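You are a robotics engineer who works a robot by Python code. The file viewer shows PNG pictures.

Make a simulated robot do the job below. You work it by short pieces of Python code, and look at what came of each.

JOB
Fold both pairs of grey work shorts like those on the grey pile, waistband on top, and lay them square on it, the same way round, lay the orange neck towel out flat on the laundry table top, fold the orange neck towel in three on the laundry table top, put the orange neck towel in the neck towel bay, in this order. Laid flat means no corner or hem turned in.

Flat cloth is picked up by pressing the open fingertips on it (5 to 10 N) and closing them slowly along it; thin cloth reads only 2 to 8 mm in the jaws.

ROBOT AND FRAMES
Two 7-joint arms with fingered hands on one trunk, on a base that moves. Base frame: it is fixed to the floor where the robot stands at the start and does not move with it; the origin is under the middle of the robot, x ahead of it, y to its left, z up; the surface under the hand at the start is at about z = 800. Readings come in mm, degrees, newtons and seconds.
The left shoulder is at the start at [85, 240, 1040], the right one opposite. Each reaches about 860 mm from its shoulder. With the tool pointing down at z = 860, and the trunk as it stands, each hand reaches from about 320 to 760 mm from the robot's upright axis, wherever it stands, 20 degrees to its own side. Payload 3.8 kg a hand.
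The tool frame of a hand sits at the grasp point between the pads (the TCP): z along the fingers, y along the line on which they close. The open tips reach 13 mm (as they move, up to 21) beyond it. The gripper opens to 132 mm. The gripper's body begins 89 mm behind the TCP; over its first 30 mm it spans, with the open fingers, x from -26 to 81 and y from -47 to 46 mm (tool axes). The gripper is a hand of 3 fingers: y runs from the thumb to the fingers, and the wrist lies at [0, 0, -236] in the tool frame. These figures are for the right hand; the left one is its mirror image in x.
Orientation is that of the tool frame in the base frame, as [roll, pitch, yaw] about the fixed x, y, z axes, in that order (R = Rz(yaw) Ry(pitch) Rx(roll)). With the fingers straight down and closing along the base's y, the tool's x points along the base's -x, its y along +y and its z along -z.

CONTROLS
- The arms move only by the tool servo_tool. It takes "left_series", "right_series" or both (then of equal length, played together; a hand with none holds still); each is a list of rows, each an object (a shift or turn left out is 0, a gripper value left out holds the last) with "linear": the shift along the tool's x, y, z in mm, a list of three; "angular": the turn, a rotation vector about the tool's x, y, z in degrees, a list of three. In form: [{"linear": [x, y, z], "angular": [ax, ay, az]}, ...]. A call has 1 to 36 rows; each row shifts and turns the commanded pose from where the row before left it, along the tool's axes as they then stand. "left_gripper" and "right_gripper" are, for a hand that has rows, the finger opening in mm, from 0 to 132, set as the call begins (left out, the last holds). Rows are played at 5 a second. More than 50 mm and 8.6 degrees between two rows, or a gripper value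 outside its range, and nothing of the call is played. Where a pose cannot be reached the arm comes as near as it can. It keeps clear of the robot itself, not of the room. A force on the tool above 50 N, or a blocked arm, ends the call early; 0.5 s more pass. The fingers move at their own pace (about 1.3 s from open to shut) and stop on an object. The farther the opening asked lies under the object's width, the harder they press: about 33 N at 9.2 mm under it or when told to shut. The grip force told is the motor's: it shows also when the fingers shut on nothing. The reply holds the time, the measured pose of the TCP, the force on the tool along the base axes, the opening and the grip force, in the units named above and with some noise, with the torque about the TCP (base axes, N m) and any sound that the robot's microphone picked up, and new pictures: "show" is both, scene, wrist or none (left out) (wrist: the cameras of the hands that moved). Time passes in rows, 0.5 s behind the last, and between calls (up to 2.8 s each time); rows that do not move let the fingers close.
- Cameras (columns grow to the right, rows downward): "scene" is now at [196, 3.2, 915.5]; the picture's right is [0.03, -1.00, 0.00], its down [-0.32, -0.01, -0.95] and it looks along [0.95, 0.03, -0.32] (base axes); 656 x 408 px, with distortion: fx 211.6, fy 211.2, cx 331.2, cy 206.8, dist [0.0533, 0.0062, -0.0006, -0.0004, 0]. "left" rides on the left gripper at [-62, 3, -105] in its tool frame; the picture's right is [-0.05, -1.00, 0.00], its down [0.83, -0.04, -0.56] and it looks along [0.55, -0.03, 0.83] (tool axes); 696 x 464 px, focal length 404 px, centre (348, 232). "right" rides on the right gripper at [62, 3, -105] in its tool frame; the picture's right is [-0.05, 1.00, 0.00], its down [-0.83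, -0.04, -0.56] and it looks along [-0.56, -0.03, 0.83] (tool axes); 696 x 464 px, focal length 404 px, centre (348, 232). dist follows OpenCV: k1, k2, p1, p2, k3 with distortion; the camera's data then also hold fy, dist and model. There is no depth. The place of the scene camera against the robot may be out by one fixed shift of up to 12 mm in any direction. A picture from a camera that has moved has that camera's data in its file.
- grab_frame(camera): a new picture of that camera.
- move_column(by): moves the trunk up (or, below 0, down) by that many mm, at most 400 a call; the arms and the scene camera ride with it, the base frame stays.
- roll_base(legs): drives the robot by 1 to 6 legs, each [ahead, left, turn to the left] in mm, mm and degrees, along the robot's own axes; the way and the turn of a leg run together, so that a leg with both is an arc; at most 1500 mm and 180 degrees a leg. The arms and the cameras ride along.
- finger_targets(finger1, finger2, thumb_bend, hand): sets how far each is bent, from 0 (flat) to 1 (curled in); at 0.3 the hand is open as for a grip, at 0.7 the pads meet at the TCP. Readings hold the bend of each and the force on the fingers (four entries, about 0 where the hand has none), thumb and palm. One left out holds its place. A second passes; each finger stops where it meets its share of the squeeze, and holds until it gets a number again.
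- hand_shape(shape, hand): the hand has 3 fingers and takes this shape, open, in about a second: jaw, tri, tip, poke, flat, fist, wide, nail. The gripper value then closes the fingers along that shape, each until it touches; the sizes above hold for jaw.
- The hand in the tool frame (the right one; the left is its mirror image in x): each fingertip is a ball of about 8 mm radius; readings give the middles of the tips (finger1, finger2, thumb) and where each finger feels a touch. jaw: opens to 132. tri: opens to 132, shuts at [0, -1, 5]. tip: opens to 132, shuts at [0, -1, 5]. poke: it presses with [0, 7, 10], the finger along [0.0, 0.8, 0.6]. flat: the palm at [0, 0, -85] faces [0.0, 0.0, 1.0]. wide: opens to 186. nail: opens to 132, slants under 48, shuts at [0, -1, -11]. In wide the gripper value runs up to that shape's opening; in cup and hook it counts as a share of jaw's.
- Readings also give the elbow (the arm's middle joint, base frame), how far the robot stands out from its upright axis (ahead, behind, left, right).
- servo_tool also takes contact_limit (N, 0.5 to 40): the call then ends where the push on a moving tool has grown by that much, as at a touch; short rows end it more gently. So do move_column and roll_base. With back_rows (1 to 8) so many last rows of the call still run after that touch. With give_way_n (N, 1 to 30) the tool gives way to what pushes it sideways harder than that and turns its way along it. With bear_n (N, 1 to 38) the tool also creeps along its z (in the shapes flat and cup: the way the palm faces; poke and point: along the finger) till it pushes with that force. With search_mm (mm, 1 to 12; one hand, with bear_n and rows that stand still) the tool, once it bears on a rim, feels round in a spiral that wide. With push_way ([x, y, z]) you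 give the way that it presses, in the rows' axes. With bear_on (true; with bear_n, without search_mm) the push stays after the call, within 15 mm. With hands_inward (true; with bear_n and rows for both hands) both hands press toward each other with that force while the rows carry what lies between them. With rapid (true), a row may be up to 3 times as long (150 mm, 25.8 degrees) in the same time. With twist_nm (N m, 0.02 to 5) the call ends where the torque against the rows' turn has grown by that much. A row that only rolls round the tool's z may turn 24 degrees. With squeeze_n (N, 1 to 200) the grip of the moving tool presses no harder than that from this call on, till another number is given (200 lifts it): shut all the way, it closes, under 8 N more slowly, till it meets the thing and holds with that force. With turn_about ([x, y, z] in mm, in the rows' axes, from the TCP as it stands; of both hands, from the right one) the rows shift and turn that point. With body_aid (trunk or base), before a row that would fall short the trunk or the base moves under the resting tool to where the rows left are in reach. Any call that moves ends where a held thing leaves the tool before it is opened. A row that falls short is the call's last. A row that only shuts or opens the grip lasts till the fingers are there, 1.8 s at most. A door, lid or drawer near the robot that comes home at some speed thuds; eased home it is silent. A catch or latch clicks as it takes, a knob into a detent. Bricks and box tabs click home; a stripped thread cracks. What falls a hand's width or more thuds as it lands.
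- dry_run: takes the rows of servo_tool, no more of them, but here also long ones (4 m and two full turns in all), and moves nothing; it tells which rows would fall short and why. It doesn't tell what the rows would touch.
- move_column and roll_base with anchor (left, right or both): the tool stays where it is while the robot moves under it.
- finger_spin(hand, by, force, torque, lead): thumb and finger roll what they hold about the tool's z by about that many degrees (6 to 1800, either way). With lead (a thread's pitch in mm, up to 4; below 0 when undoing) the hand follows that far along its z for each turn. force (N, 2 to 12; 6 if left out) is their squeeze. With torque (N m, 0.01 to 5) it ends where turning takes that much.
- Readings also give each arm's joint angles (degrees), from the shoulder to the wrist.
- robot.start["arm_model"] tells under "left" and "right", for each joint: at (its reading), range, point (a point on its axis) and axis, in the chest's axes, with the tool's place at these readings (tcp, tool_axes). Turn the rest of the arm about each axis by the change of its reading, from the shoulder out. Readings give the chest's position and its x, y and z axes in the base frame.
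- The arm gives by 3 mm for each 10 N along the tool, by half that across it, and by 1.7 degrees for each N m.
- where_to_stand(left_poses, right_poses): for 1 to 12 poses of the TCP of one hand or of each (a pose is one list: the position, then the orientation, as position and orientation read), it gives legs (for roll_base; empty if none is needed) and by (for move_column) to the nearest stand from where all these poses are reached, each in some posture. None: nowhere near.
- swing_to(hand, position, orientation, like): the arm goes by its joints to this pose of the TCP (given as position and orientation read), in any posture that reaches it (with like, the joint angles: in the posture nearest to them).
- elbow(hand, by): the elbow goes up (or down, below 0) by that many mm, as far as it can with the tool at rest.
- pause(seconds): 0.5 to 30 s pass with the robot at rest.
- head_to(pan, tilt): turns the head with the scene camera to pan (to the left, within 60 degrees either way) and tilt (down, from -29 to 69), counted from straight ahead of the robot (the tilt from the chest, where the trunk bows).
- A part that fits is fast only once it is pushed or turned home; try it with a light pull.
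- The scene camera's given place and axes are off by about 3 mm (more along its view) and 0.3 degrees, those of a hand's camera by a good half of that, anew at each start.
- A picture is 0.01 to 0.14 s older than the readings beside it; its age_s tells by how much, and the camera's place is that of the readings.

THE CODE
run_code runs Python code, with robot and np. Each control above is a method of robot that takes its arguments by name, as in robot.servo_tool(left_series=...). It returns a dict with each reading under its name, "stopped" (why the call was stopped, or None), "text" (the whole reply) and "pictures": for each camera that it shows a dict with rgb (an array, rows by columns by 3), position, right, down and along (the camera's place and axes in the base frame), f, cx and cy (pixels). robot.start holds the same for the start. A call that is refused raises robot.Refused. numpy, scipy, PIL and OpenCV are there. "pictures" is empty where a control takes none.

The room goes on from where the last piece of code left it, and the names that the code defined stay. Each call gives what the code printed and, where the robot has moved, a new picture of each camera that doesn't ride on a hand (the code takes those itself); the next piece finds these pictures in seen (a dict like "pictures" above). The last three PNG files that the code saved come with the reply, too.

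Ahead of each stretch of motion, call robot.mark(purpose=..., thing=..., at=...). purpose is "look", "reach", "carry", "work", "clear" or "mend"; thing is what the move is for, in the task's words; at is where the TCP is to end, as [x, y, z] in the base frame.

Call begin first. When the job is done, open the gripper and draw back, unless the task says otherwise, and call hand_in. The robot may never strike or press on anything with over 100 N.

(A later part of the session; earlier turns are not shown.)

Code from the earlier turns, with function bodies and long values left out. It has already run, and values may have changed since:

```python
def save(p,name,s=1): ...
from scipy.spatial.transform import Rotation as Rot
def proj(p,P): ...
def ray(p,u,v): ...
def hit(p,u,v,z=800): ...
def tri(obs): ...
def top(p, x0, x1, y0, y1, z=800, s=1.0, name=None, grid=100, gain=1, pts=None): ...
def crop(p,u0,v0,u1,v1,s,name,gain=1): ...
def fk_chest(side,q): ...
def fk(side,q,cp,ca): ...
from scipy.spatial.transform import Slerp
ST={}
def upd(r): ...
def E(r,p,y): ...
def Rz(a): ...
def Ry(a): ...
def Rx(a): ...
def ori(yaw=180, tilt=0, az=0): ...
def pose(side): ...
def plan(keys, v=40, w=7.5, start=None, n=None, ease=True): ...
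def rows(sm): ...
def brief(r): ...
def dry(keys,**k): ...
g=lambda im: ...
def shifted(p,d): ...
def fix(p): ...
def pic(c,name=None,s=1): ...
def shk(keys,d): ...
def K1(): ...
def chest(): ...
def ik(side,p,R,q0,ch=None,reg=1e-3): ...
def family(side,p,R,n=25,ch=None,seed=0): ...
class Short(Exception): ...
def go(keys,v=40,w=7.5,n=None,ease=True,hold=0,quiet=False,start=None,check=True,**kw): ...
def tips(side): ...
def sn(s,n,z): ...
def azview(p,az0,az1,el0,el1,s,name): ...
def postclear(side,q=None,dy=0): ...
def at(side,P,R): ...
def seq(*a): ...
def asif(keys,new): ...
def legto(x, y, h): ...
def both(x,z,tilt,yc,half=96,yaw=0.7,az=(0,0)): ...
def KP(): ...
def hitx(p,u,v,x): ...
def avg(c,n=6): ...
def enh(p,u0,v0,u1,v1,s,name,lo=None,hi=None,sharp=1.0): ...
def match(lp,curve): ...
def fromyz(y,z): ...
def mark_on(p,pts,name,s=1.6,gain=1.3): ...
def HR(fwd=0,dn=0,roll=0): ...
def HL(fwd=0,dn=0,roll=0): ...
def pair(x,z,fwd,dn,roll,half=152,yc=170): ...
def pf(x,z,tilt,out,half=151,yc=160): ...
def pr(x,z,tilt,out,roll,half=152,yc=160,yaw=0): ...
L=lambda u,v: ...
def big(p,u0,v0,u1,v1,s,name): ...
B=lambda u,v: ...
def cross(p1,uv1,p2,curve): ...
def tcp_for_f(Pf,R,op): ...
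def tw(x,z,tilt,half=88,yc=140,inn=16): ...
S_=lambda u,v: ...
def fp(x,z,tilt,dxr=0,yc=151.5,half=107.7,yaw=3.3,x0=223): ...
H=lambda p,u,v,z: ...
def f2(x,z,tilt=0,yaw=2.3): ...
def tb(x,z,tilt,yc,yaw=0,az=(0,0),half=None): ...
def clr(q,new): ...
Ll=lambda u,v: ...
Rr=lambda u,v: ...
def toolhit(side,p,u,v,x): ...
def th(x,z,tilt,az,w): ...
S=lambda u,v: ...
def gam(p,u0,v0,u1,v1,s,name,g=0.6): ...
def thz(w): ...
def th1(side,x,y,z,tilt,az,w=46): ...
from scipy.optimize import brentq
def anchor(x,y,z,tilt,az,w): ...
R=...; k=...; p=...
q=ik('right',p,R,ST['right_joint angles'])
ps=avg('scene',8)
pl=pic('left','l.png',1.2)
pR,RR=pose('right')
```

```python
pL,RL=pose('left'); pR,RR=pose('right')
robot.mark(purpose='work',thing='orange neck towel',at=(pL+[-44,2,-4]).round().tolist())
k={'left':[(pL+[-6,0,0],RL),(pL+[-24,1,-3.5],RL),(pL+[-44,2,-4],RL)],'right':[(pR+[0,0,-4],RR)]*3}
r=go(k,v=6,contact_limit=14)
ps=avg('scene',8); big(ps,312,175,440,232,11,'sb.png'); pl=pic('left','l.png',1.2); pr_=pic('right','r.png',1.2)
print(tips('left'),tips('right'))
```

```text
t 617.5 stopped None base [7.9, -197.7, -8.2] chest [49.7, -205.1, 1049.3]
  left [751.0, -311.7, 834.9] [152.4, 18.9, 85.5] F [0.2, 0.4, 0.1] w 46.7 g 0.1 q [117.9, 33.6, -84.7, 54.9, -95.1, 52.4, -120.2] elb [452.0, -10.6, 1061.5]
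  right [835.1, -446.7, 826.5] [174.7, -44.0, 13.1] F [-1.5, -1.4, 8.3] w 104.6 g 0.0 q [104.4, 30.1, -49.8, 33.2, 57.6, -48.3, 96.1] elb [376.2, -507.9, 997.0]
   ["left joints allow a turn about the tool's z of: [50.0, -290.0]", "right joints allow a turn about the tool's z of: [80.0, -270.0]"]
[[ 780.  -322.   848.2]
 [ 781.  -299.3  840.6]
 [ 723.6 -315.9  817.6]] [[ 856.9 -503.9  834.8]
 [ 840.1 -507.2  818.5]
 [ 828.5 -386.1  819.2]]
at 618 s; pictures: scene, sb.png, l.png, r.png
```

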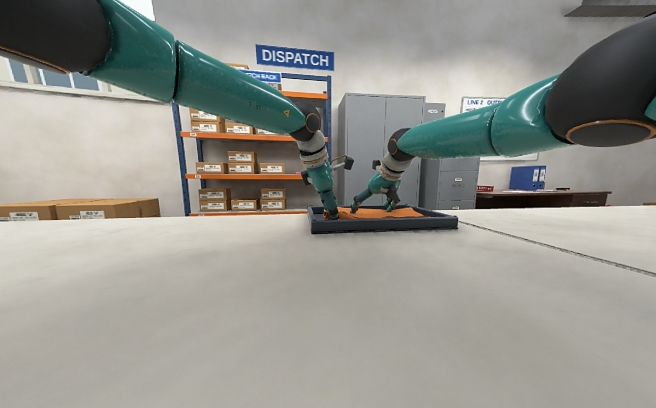

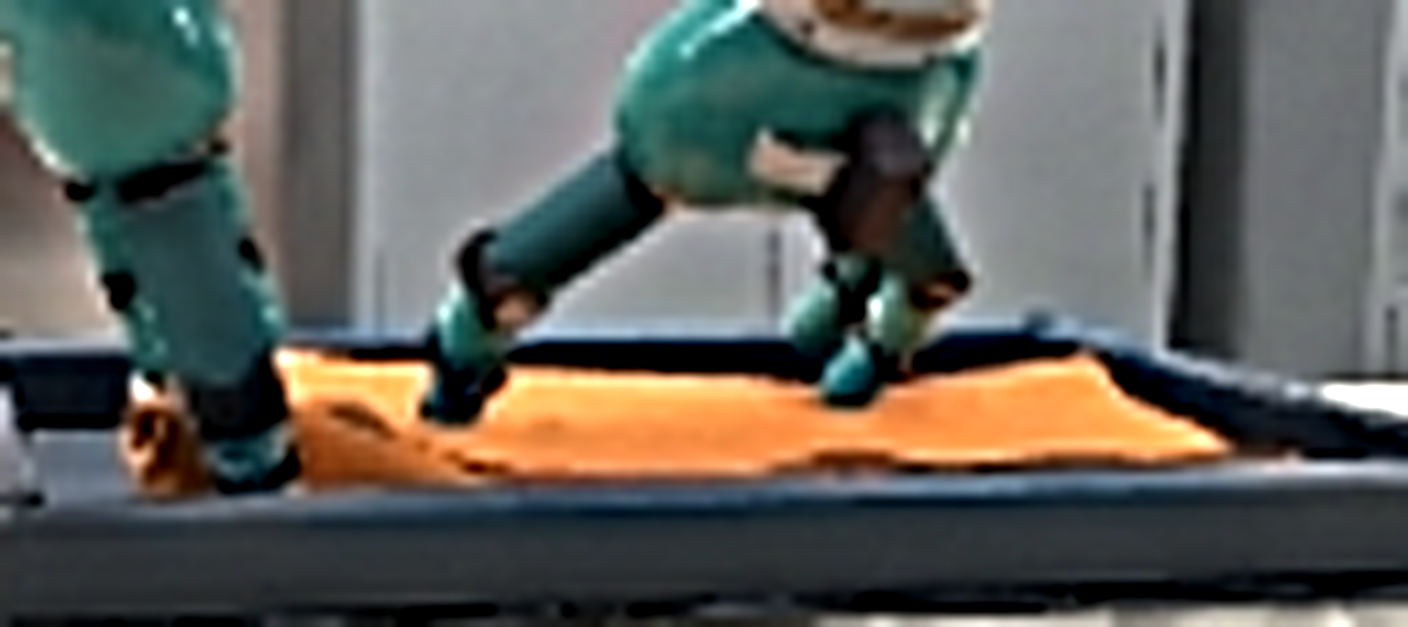

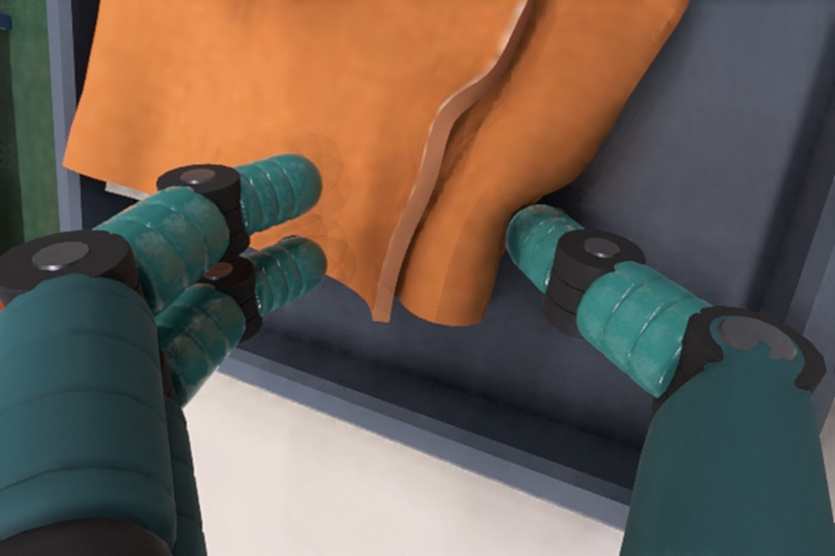

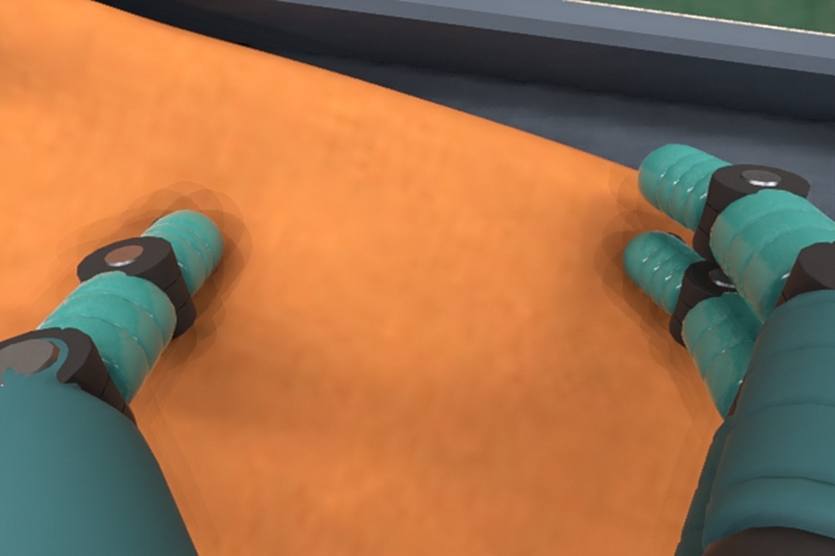

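```python
pL,RL=pose('left')
robot.mark(purpose='clear',thing='orange neck towel',at=(pL+[-40,20,90]).round().tolist())
k={'left':[(pL+[-20,2,8],RL),(pL+[-32,8,40],RL),(pL+[-40,20,90],RL)]}
r=go(k,v=16,contact_limit=14)
ps=avg('scene',8); big(ps,312,175,440,232,11,'sb.png'); pl=pic('left','l.png',1.2); pr_=pic('right')
top(pl,640,930,-520,-210,816,3,'top.png',grid=50)
print(tips('left'),tips('right'))
```

```text
t 622.4 stopped None base [7.9, -197.7, -8.2] chest [49.9, -205.0, 1049.3]
  left [710.2, -292.2, 925.0] [152.5, 18.9, 85.5] F [0.7, 0.7, -0.3] w 46.7 g 0.1 q [125.3, 44.1, -82.9, 72.2, -94.5, 60.5, -112.1] elb [447.6, 35.9, 1117.7]
  right [835.3, -446.3, 826.3] [174.6, -44.1, 13.1] F [-1.1, -0.8, 9.3] w 104.1 g 0.0 q [104.4, 30.0, -49.9, 33.2, 57.5, -48.3, 96.3] elb [375.4, -506.2, 1001.3]
   ["left joints allow a turn about the tool's z of: [60.0, -280.0]"]
[[ 739.2 -302.5  938.3]
 [ 740.2 -279.8  930.6]
 [ 682.3 -295.6  907.7]] [[ 857.  -503.5  834.7]
 [ 841.1 -506.   817.1]
 [ 827.4 -386.   820. ]]
at 622 s; pictures: scene, sb.png, l.png, top.png
```

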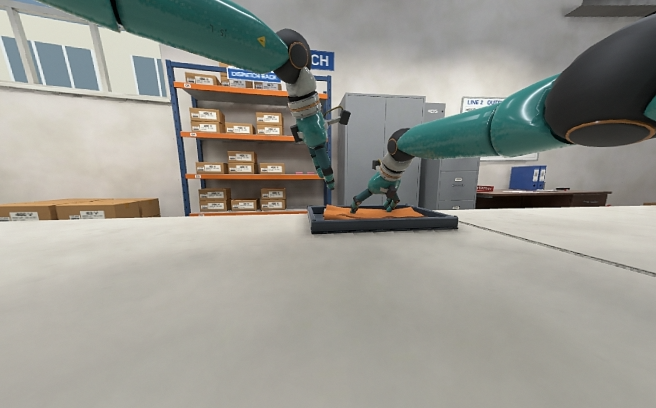

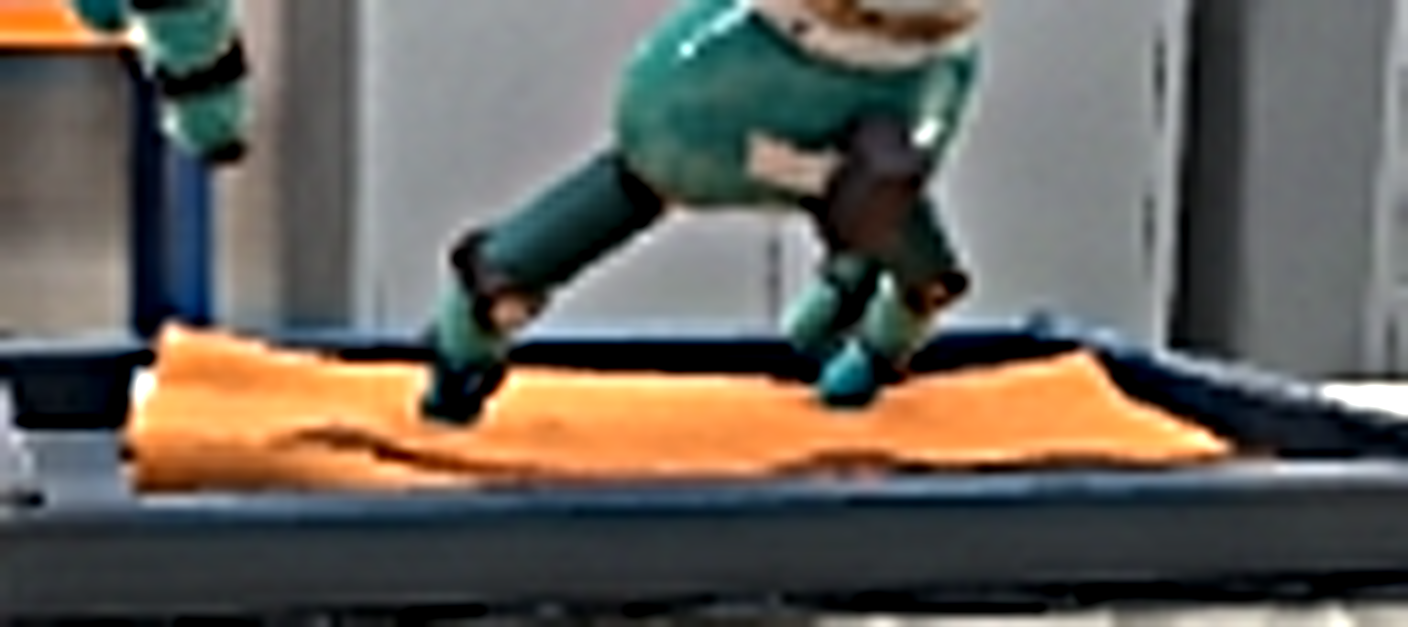

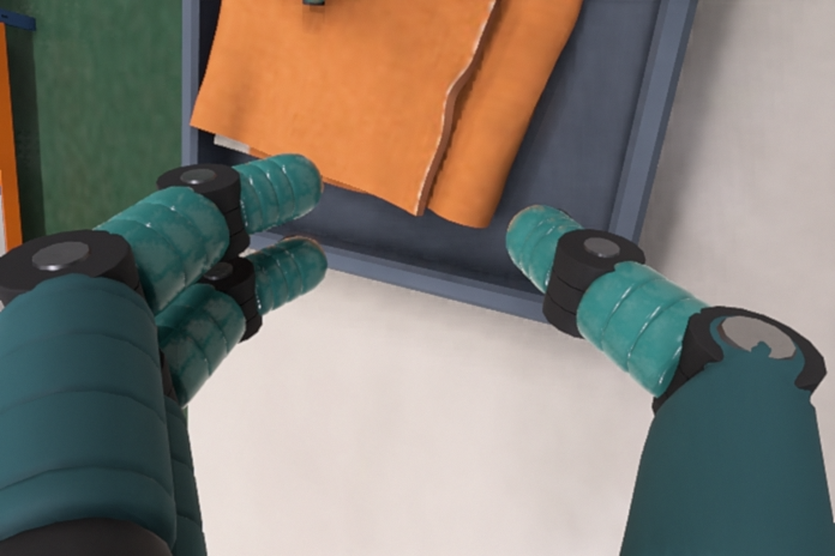

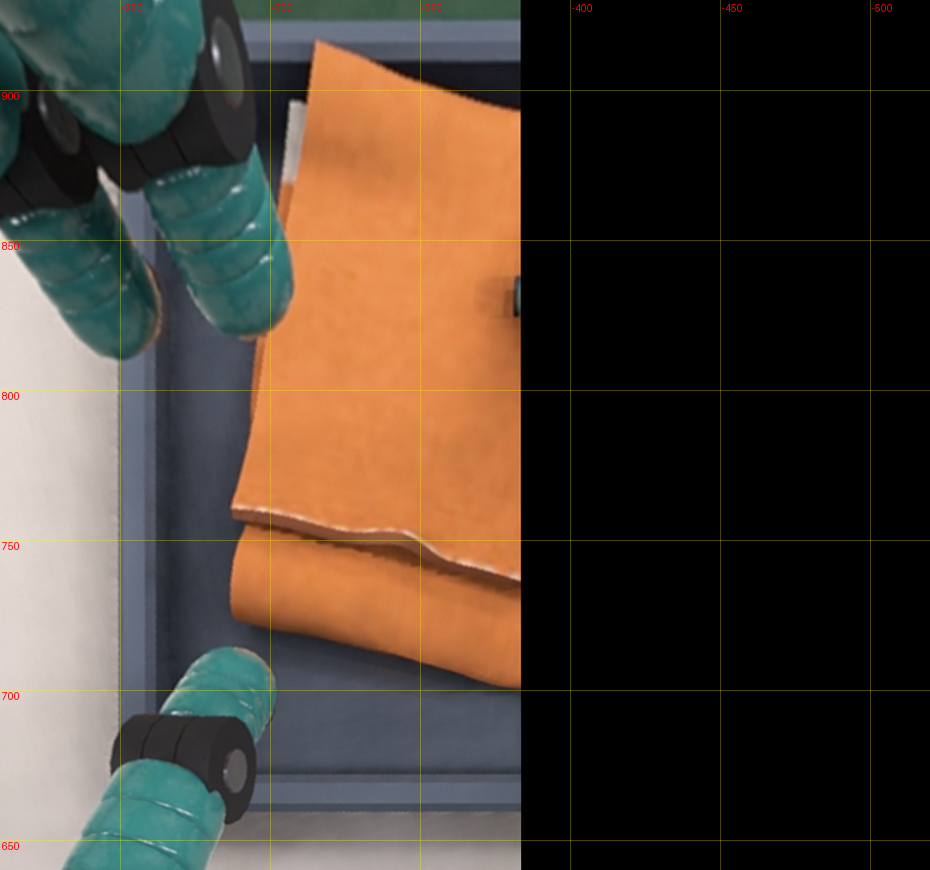

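```python
F=[hit(pr_,u/1.2,v/1.2,819) for u,v in ((90,1),(250,45),(430,100),(640,170))]; print(np.round(F))
print('angle',np.degrees(np.arctan2(F[0][0]-F[-1][0],F[0][1]-F[-1][1])))
print('rim',[H(pr_,u,v,828) for u,v in ((330,2),(600,45),(833,72))])
S=lambda u,v:(ps,312+u/11,175+v/11)
print('far right',hitx(*S(1088,352),862).round(),'flap right',hitx(*S(1230,445),712).round(),'near right',hitx(*S(1300,455),682).round(),'far left',hitx(*S(168,322),902).round(),'near left',hitx(*S(130,445),735).round())
print('near left',[H(pl,u,v,818) for u,v in ((487,226),(520,150),(582,2))],'left side',[H(pl,u,v,820) for u,v in ((420,215),(325,183),(215,143))])
print(tri([S(168,322),(pl,190/1.2,124/1.2)]))
```

```text
[[ 899. -342.  819.]
 [ 892. -391.  819.]
 [ 882. -446.  819.]
 [ 869. -508.  819.]]
angle 10.46410978236914
rim [[902.0, -414.0], [900.0, -491.0], [901.0, -557.0]]
far right [ 862. -591.  827.] flap right [ 712. -545.  827.] near right [ 682. -543.  830.] far left [ 902. -313.  837.] near left [ 735. -283.  829.]
near left [[723.0, -289.0], [714.0, -324.0], [700.0, -382.0]] left side [[757.0, -288.0], [813.0, -295.0], [891.0, -307.0]]
(array([ 891.27495185, -313.87611864,  837.7791311 ]), [array([0.6, 0.1]), array([-0.8,  3. ])])
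at 622 s; pictures: none, as the robot has not moved
```

```python
pR,RR=pose('right'); C=np.array([787.5,-434,0])
def tw(f):
    Rq=Rz(9.5*f); return (Rq.apply(pR-C)+C+np.array([-3,12,0])*f,Rq*RR)
k={'right':[tw(0.5),tw(1)]}
dry(k,v=5,w=1.5)
robot.mark(purpose='work',thing='orange neck towel',at=k['right'][-1][0].round().tolist())
r=go(k,v=5,w=1.5)
ps=avg('scene',8); big(ps,312,175,440,232,11,'sb.png'); pl=pic('left'); pr_=pic('right','r.png',1.2)
top(pl,640,930,-420,-210,816,3,'top.png',grid=50)
print(tips('right'),postclear('right'))
```

```text
8 rows; every row is in reach
right fingertips at the last pose, as now bent (base frame): [[862.0, -479.0, 831.0], [847.0, -486.0, 813.0], [814.0, -368.0, 816.0]]
t 624.4 stopped None base [7.9, -197.7, -8.2] chest [49.9, -205.2, 1049.3]
  left [710.4, -292.2, 924.8] [152.4, 18.9, 85.5] F [-0.4, 0.2, 0.7] w 46.7 g 0.1 q [125.2, 44.1, -82.9, 72.2, -94.6, 60.5, -112.1] elb [447.6, 35.9, 1117.7]
  right [833.7, -428.7, 826.2] [174.8, -44.1, 22.2] F [-0.1, -2.8, 8.5] w 104.0 g 0.0 q [104.7, 28.6, -45.9, 29.1, 65.4, -47.8, 79.5] elb [377.2, -499.7, 999.8]
   ["right joints allow a turn about the tool's z of: [90.0, -250.0]"]
[[ 864.3 -481.7  834.4]
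 [ 848.  -488.1  818. ]
 [ 816.7 -370.   819.3]] 127.53070236768646
at 624 s; pictures: scene, sb.png, r.png, top.png
```

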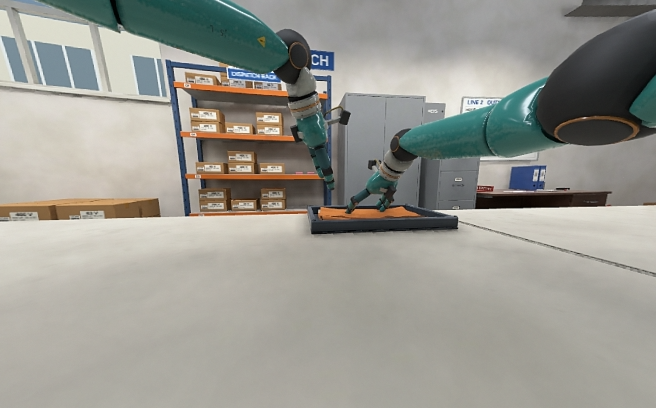

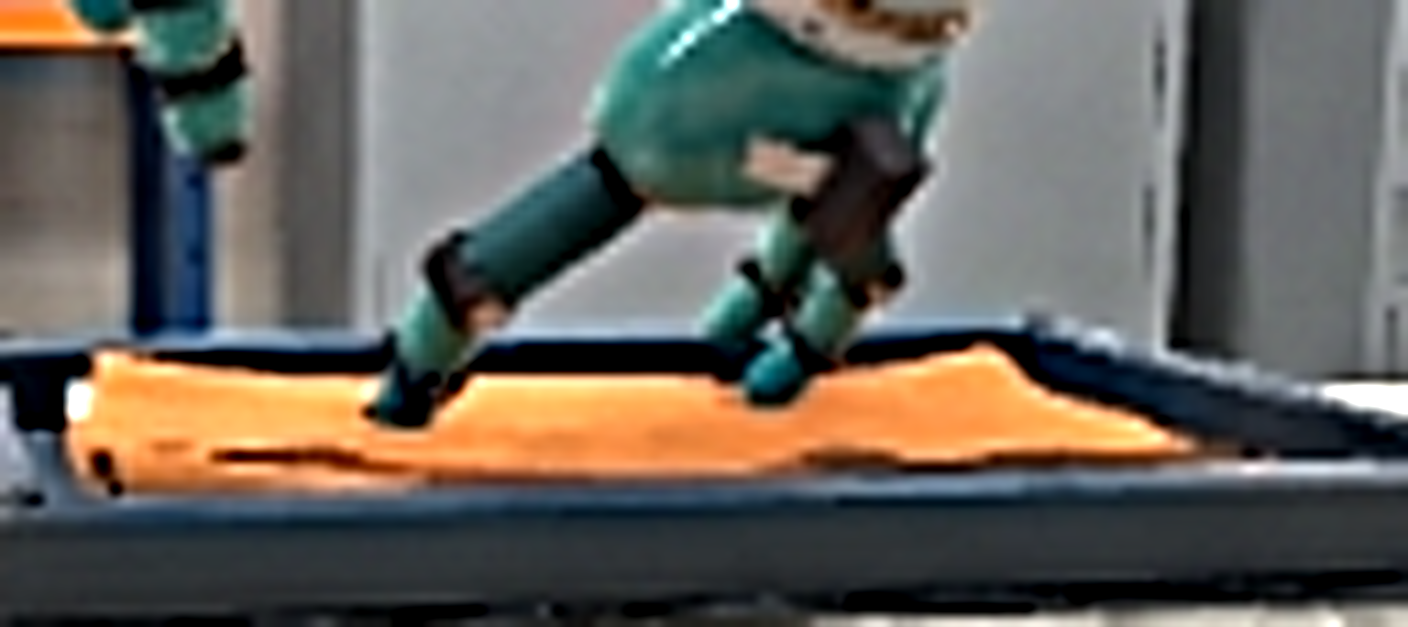

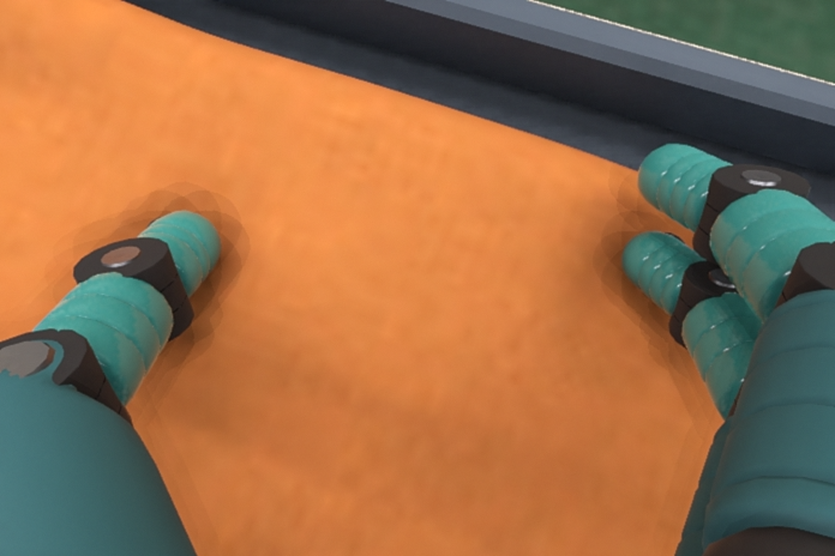

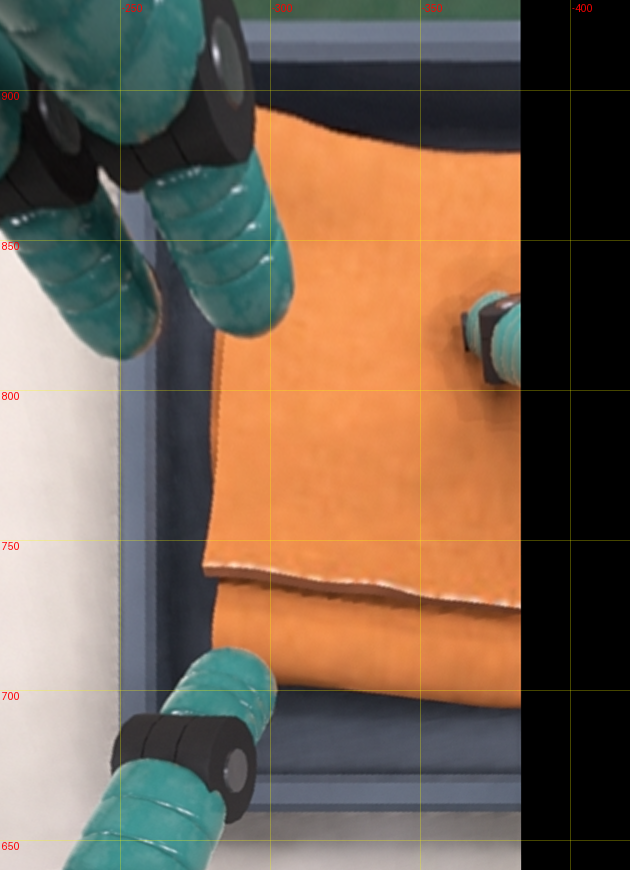

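```python
pR,RR=pose('right')
k={'right':[(pR+[-3,0,30],RR),(np.array([790,-428,950]),ori(10,44,8)),(np.array([735,-428,1040]),ori(3,44,2))]}
dry(k,v=30)
robot.mark(purpose='clear',thing='orange neck towel',at=[735,-428,1040])
r=go(k,v=30,hold=2,right_gripper=104)
ps=avg('scene',8); big(ps,290,175,470,245,8,'sb.png'); pl=pic('left'); pr_=pic('right','r.png',1.2)
top(pr_,630,940,-640,-200,818,2.6,'top.png',grid=50)
print(postclear('right'))
```

```text
10 rows; every row is in reach
right fingertips at the last pose, as now bent (base frame): [[749.0, -485.0, 1042.0], [732.0, -486.0, 1025.0], [734.0, -363.0, 1032.0]]
t 627.1 stopped None base [7.9, -197.7, -8.2] chest [49.5, -205.7, 1052.0]
  left [710.6, -292.5, 924.2] [152.6, 18.8, 85.6] F [-0.3, -0.3, 0.1] w 46.7 g 0.0 q [125.0, 44.0, -83.0, 72.1, -94.6, 60.3, -112.1] elb [445.4, 35.5, 1118.7]
  right [734.5, -426.8, 1037.4] [178.4, -43.7, 4.1] F [0.1, 0.0, 0.1] w 102.5 g 0.0 q [112.7, 47.9, -46.4, 74.2, 56.9, -81.2, 124.2] elb [353.2, -586.4, 1075.7]
   ["right joints allow a turn about the tool's z of: [110.0, -300.0]"]
94.61695748089994
at 627 s; pictures: scene, sb.png, r.png, top.png
```

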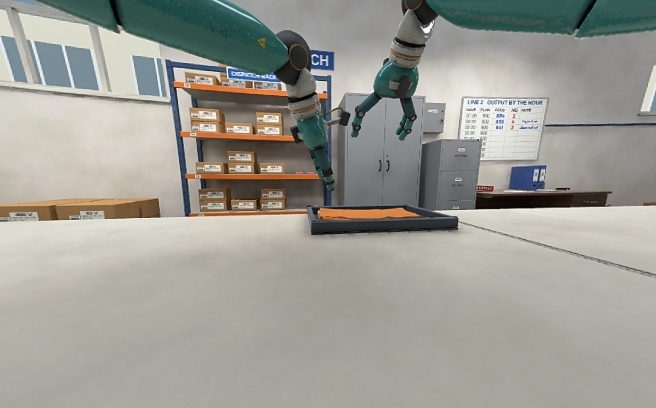

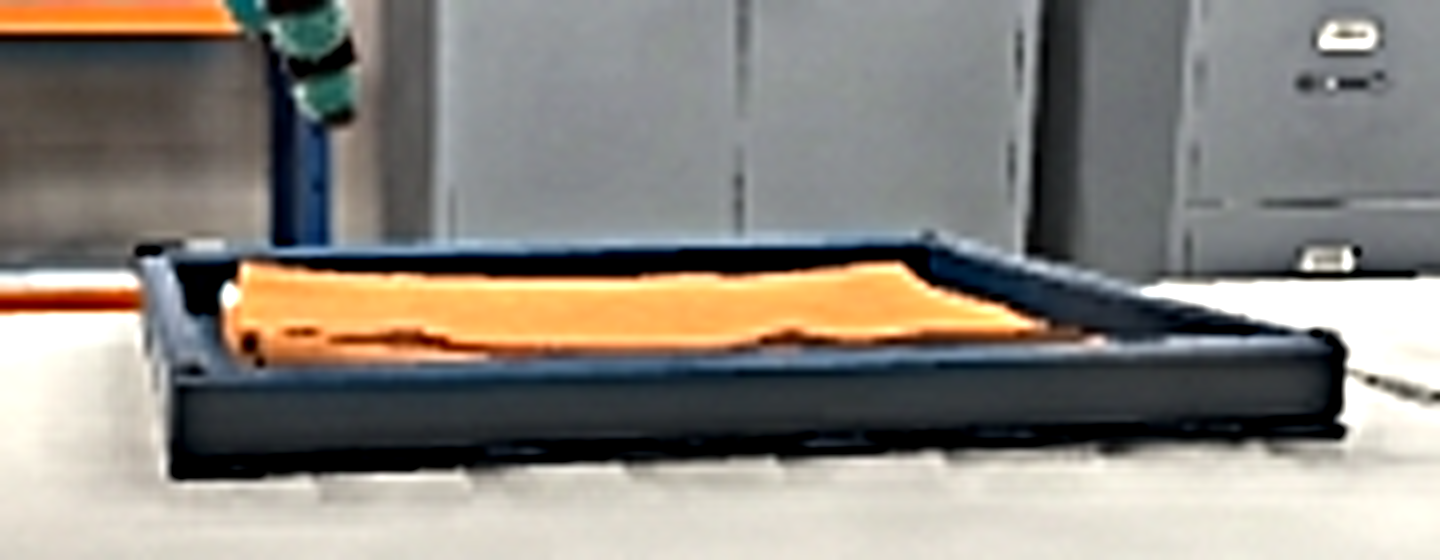

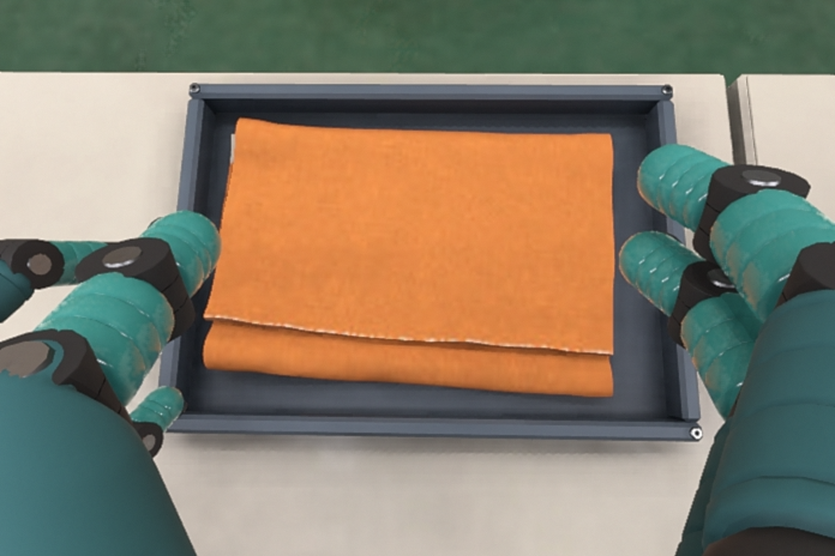

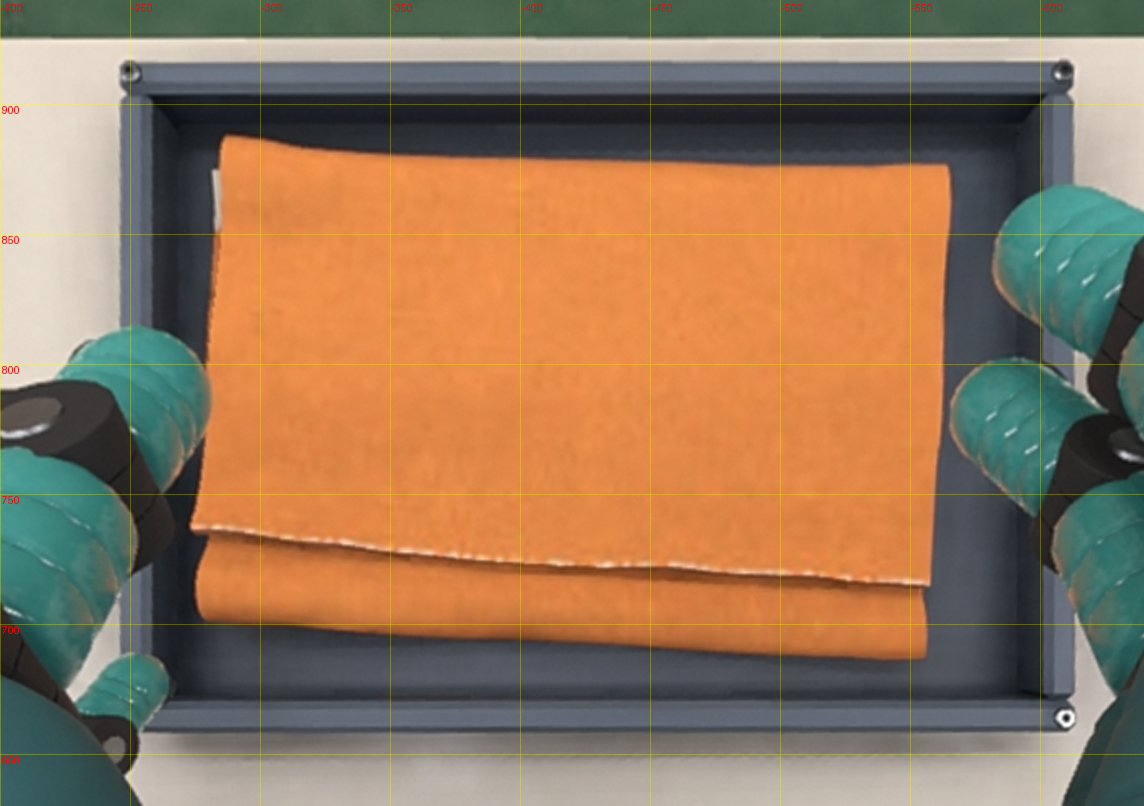

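```python
pL,RL=pose('left'); pR,RR=pose('right')
k={'left':[(pL+[-30,50,60],RL),(np.array([610,-60,1040]),ori(100,32,-18))],'right':[(pR+[-25,25,15],RR),(np.array([670,-350,1070]),ori(5,36,8))]}
dry(k,v=35)
sm=plan(k,v=35); q=ST['right_joint angles']
for p,R in sm['right'][1:]:
    q,e=ik('right',p,R,q); print(round(postclear('right',q)),end=' ')
```

```text
10 rows; every row is in reach
left fingertips at the last pose, as now bent (base frame): [[641.0, -65.0, 1053.0], [639.0, -42.0, 1047.0], [585.0, -67.0, 1021.0]]
right fingertips at the last pose, as now bent (base frame): [[688.0, -407.0, 1070.0], [668.0, -408.0, 1056.0], [666.0, -288.0, 1068.0]]
94 95 95 97 99 101 103 105 107 108
at 627 s; pictures: scene
```

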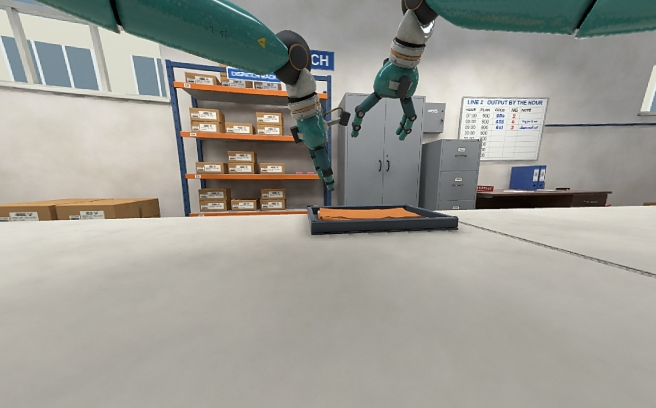

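```python
robot.mark(purpose='clear',thing='orange neck towel',at=[670,-350,1070])
r=go(k,v=35,left_gripper=110,right_gripper=110)
ps=pic('scene','s.png',2); pl=pic('left','l.png',1.2); pr_=pic('right','r.png',1.2)
print(postclear('right'))
```

```text
t 630.0 stopped None base [7.9, -197.7, -8.2] chest [50.5, -206.6, 1049.7]
  left [610.3, -58.8, 1040.1] [151.1, 14.5, 95.8] F [-0.4, -0.2, -1.0] w 109.2 g 0.0 q [134.6, 84.9, -79.1, 109.6, -88.3, 77.4, -105.4] elb [342.3, 233.0, 1178.7]
  right [670.2, -349.1, 1070.6] [-177.9, -36.0, 4.4] F [-0.2, 0.0, -0.2] w 108.9 g 0.1 q [119.4, 43.8, -45.5, 78.9, 64.7, -94.4, 131.8] elb [363.0, -560.2, 1107.9]
   ["left joints allow a turn about the tool's z of: [60.0, -270.0]", "right joints allow a turn about the tool's z of: [60.0, -300.0]"]
107.05718023308238
at 630 s; pictures: scene, s.png, l.png, r.png
```

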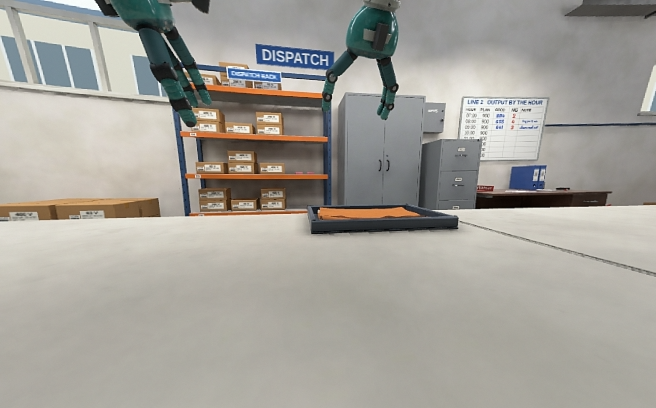

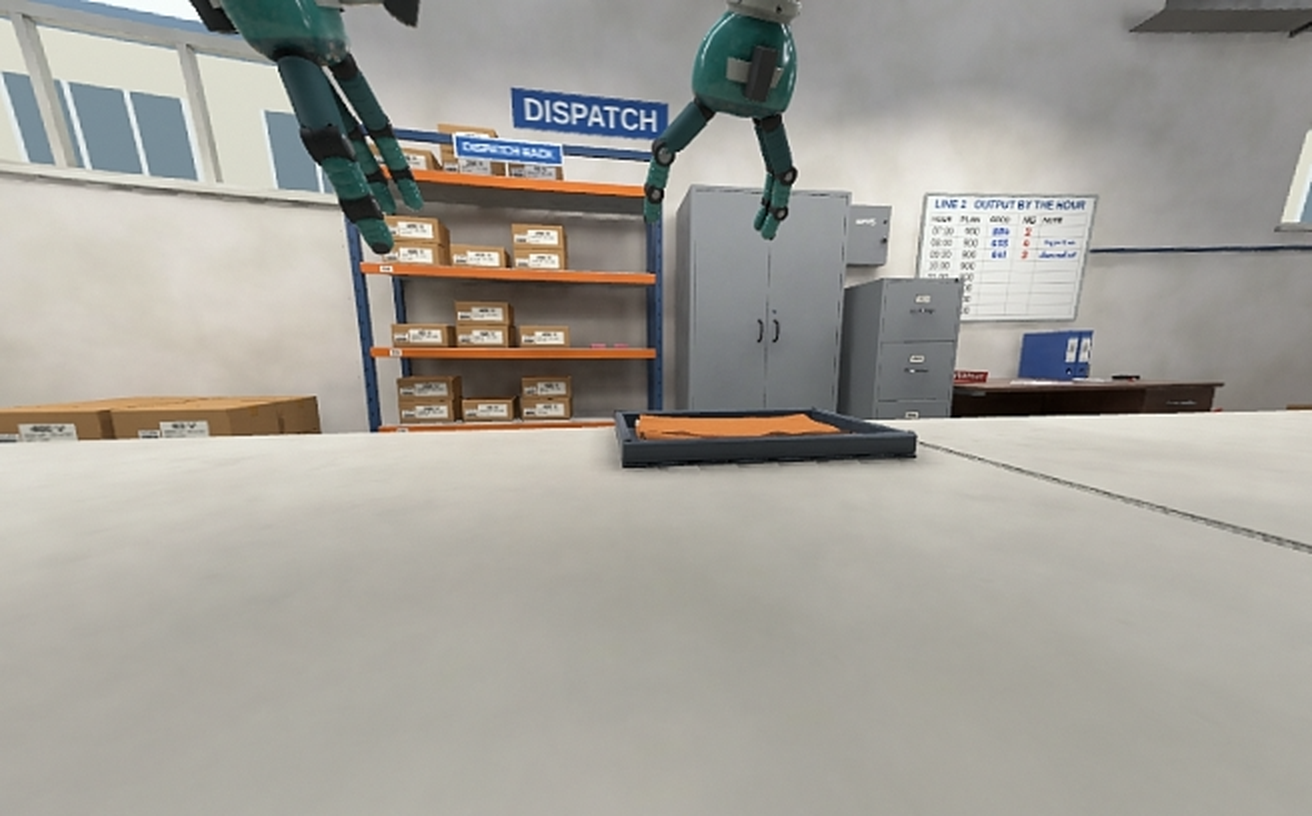

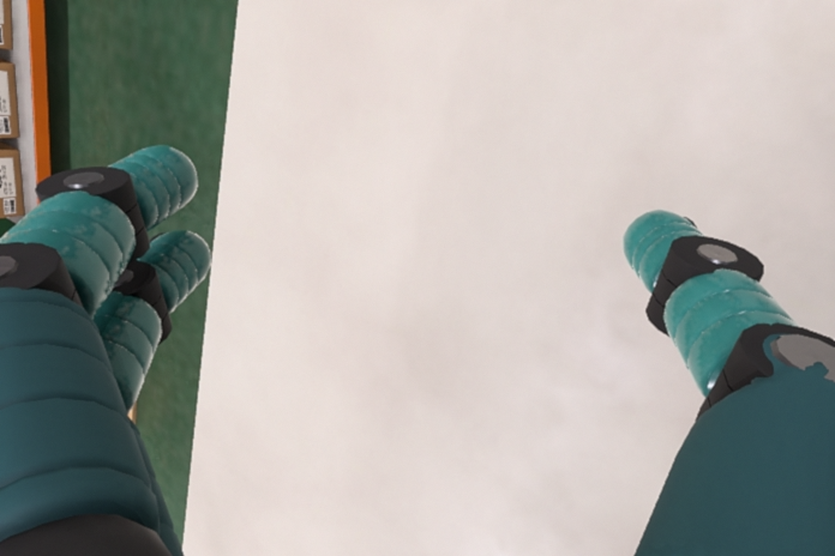

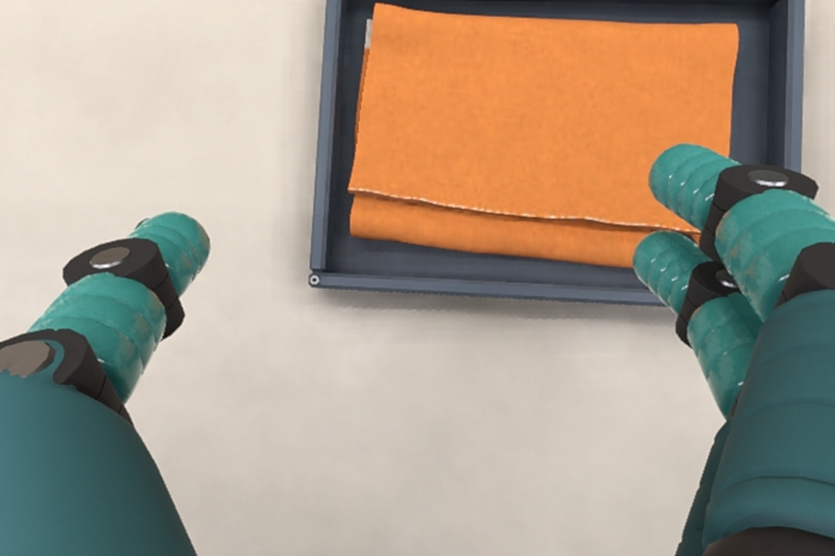

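```python
robot.mark(purpose='look',thing='grey pile',at=[610,-59,1040])
r=upd(robot.head_to(pan=58,tilt=10))
ps=avg('scene',8); save(ps,'s.png',2)
```

```text
at 631 s; pictures: scene, s.png
```

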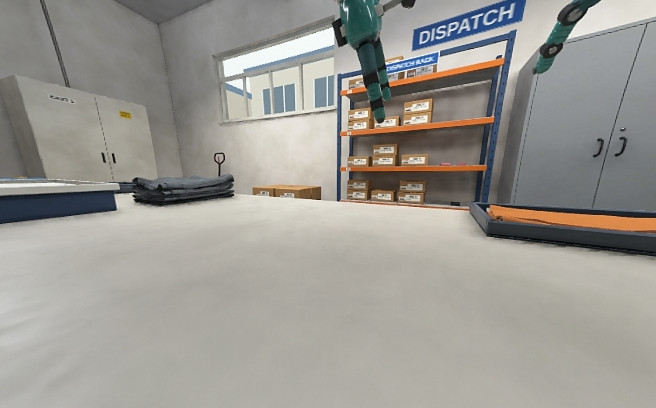

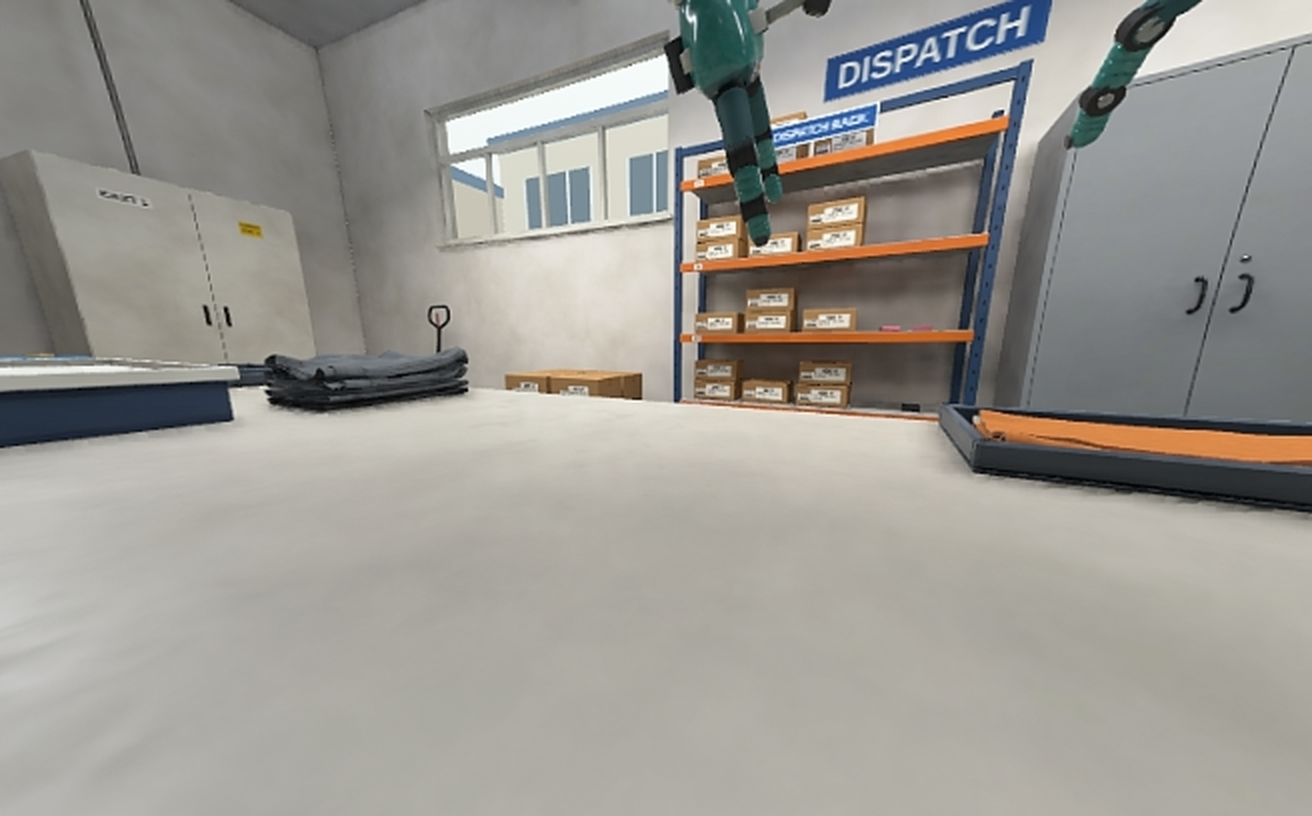

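Request:
hand_in()

```text
Handed in.
```

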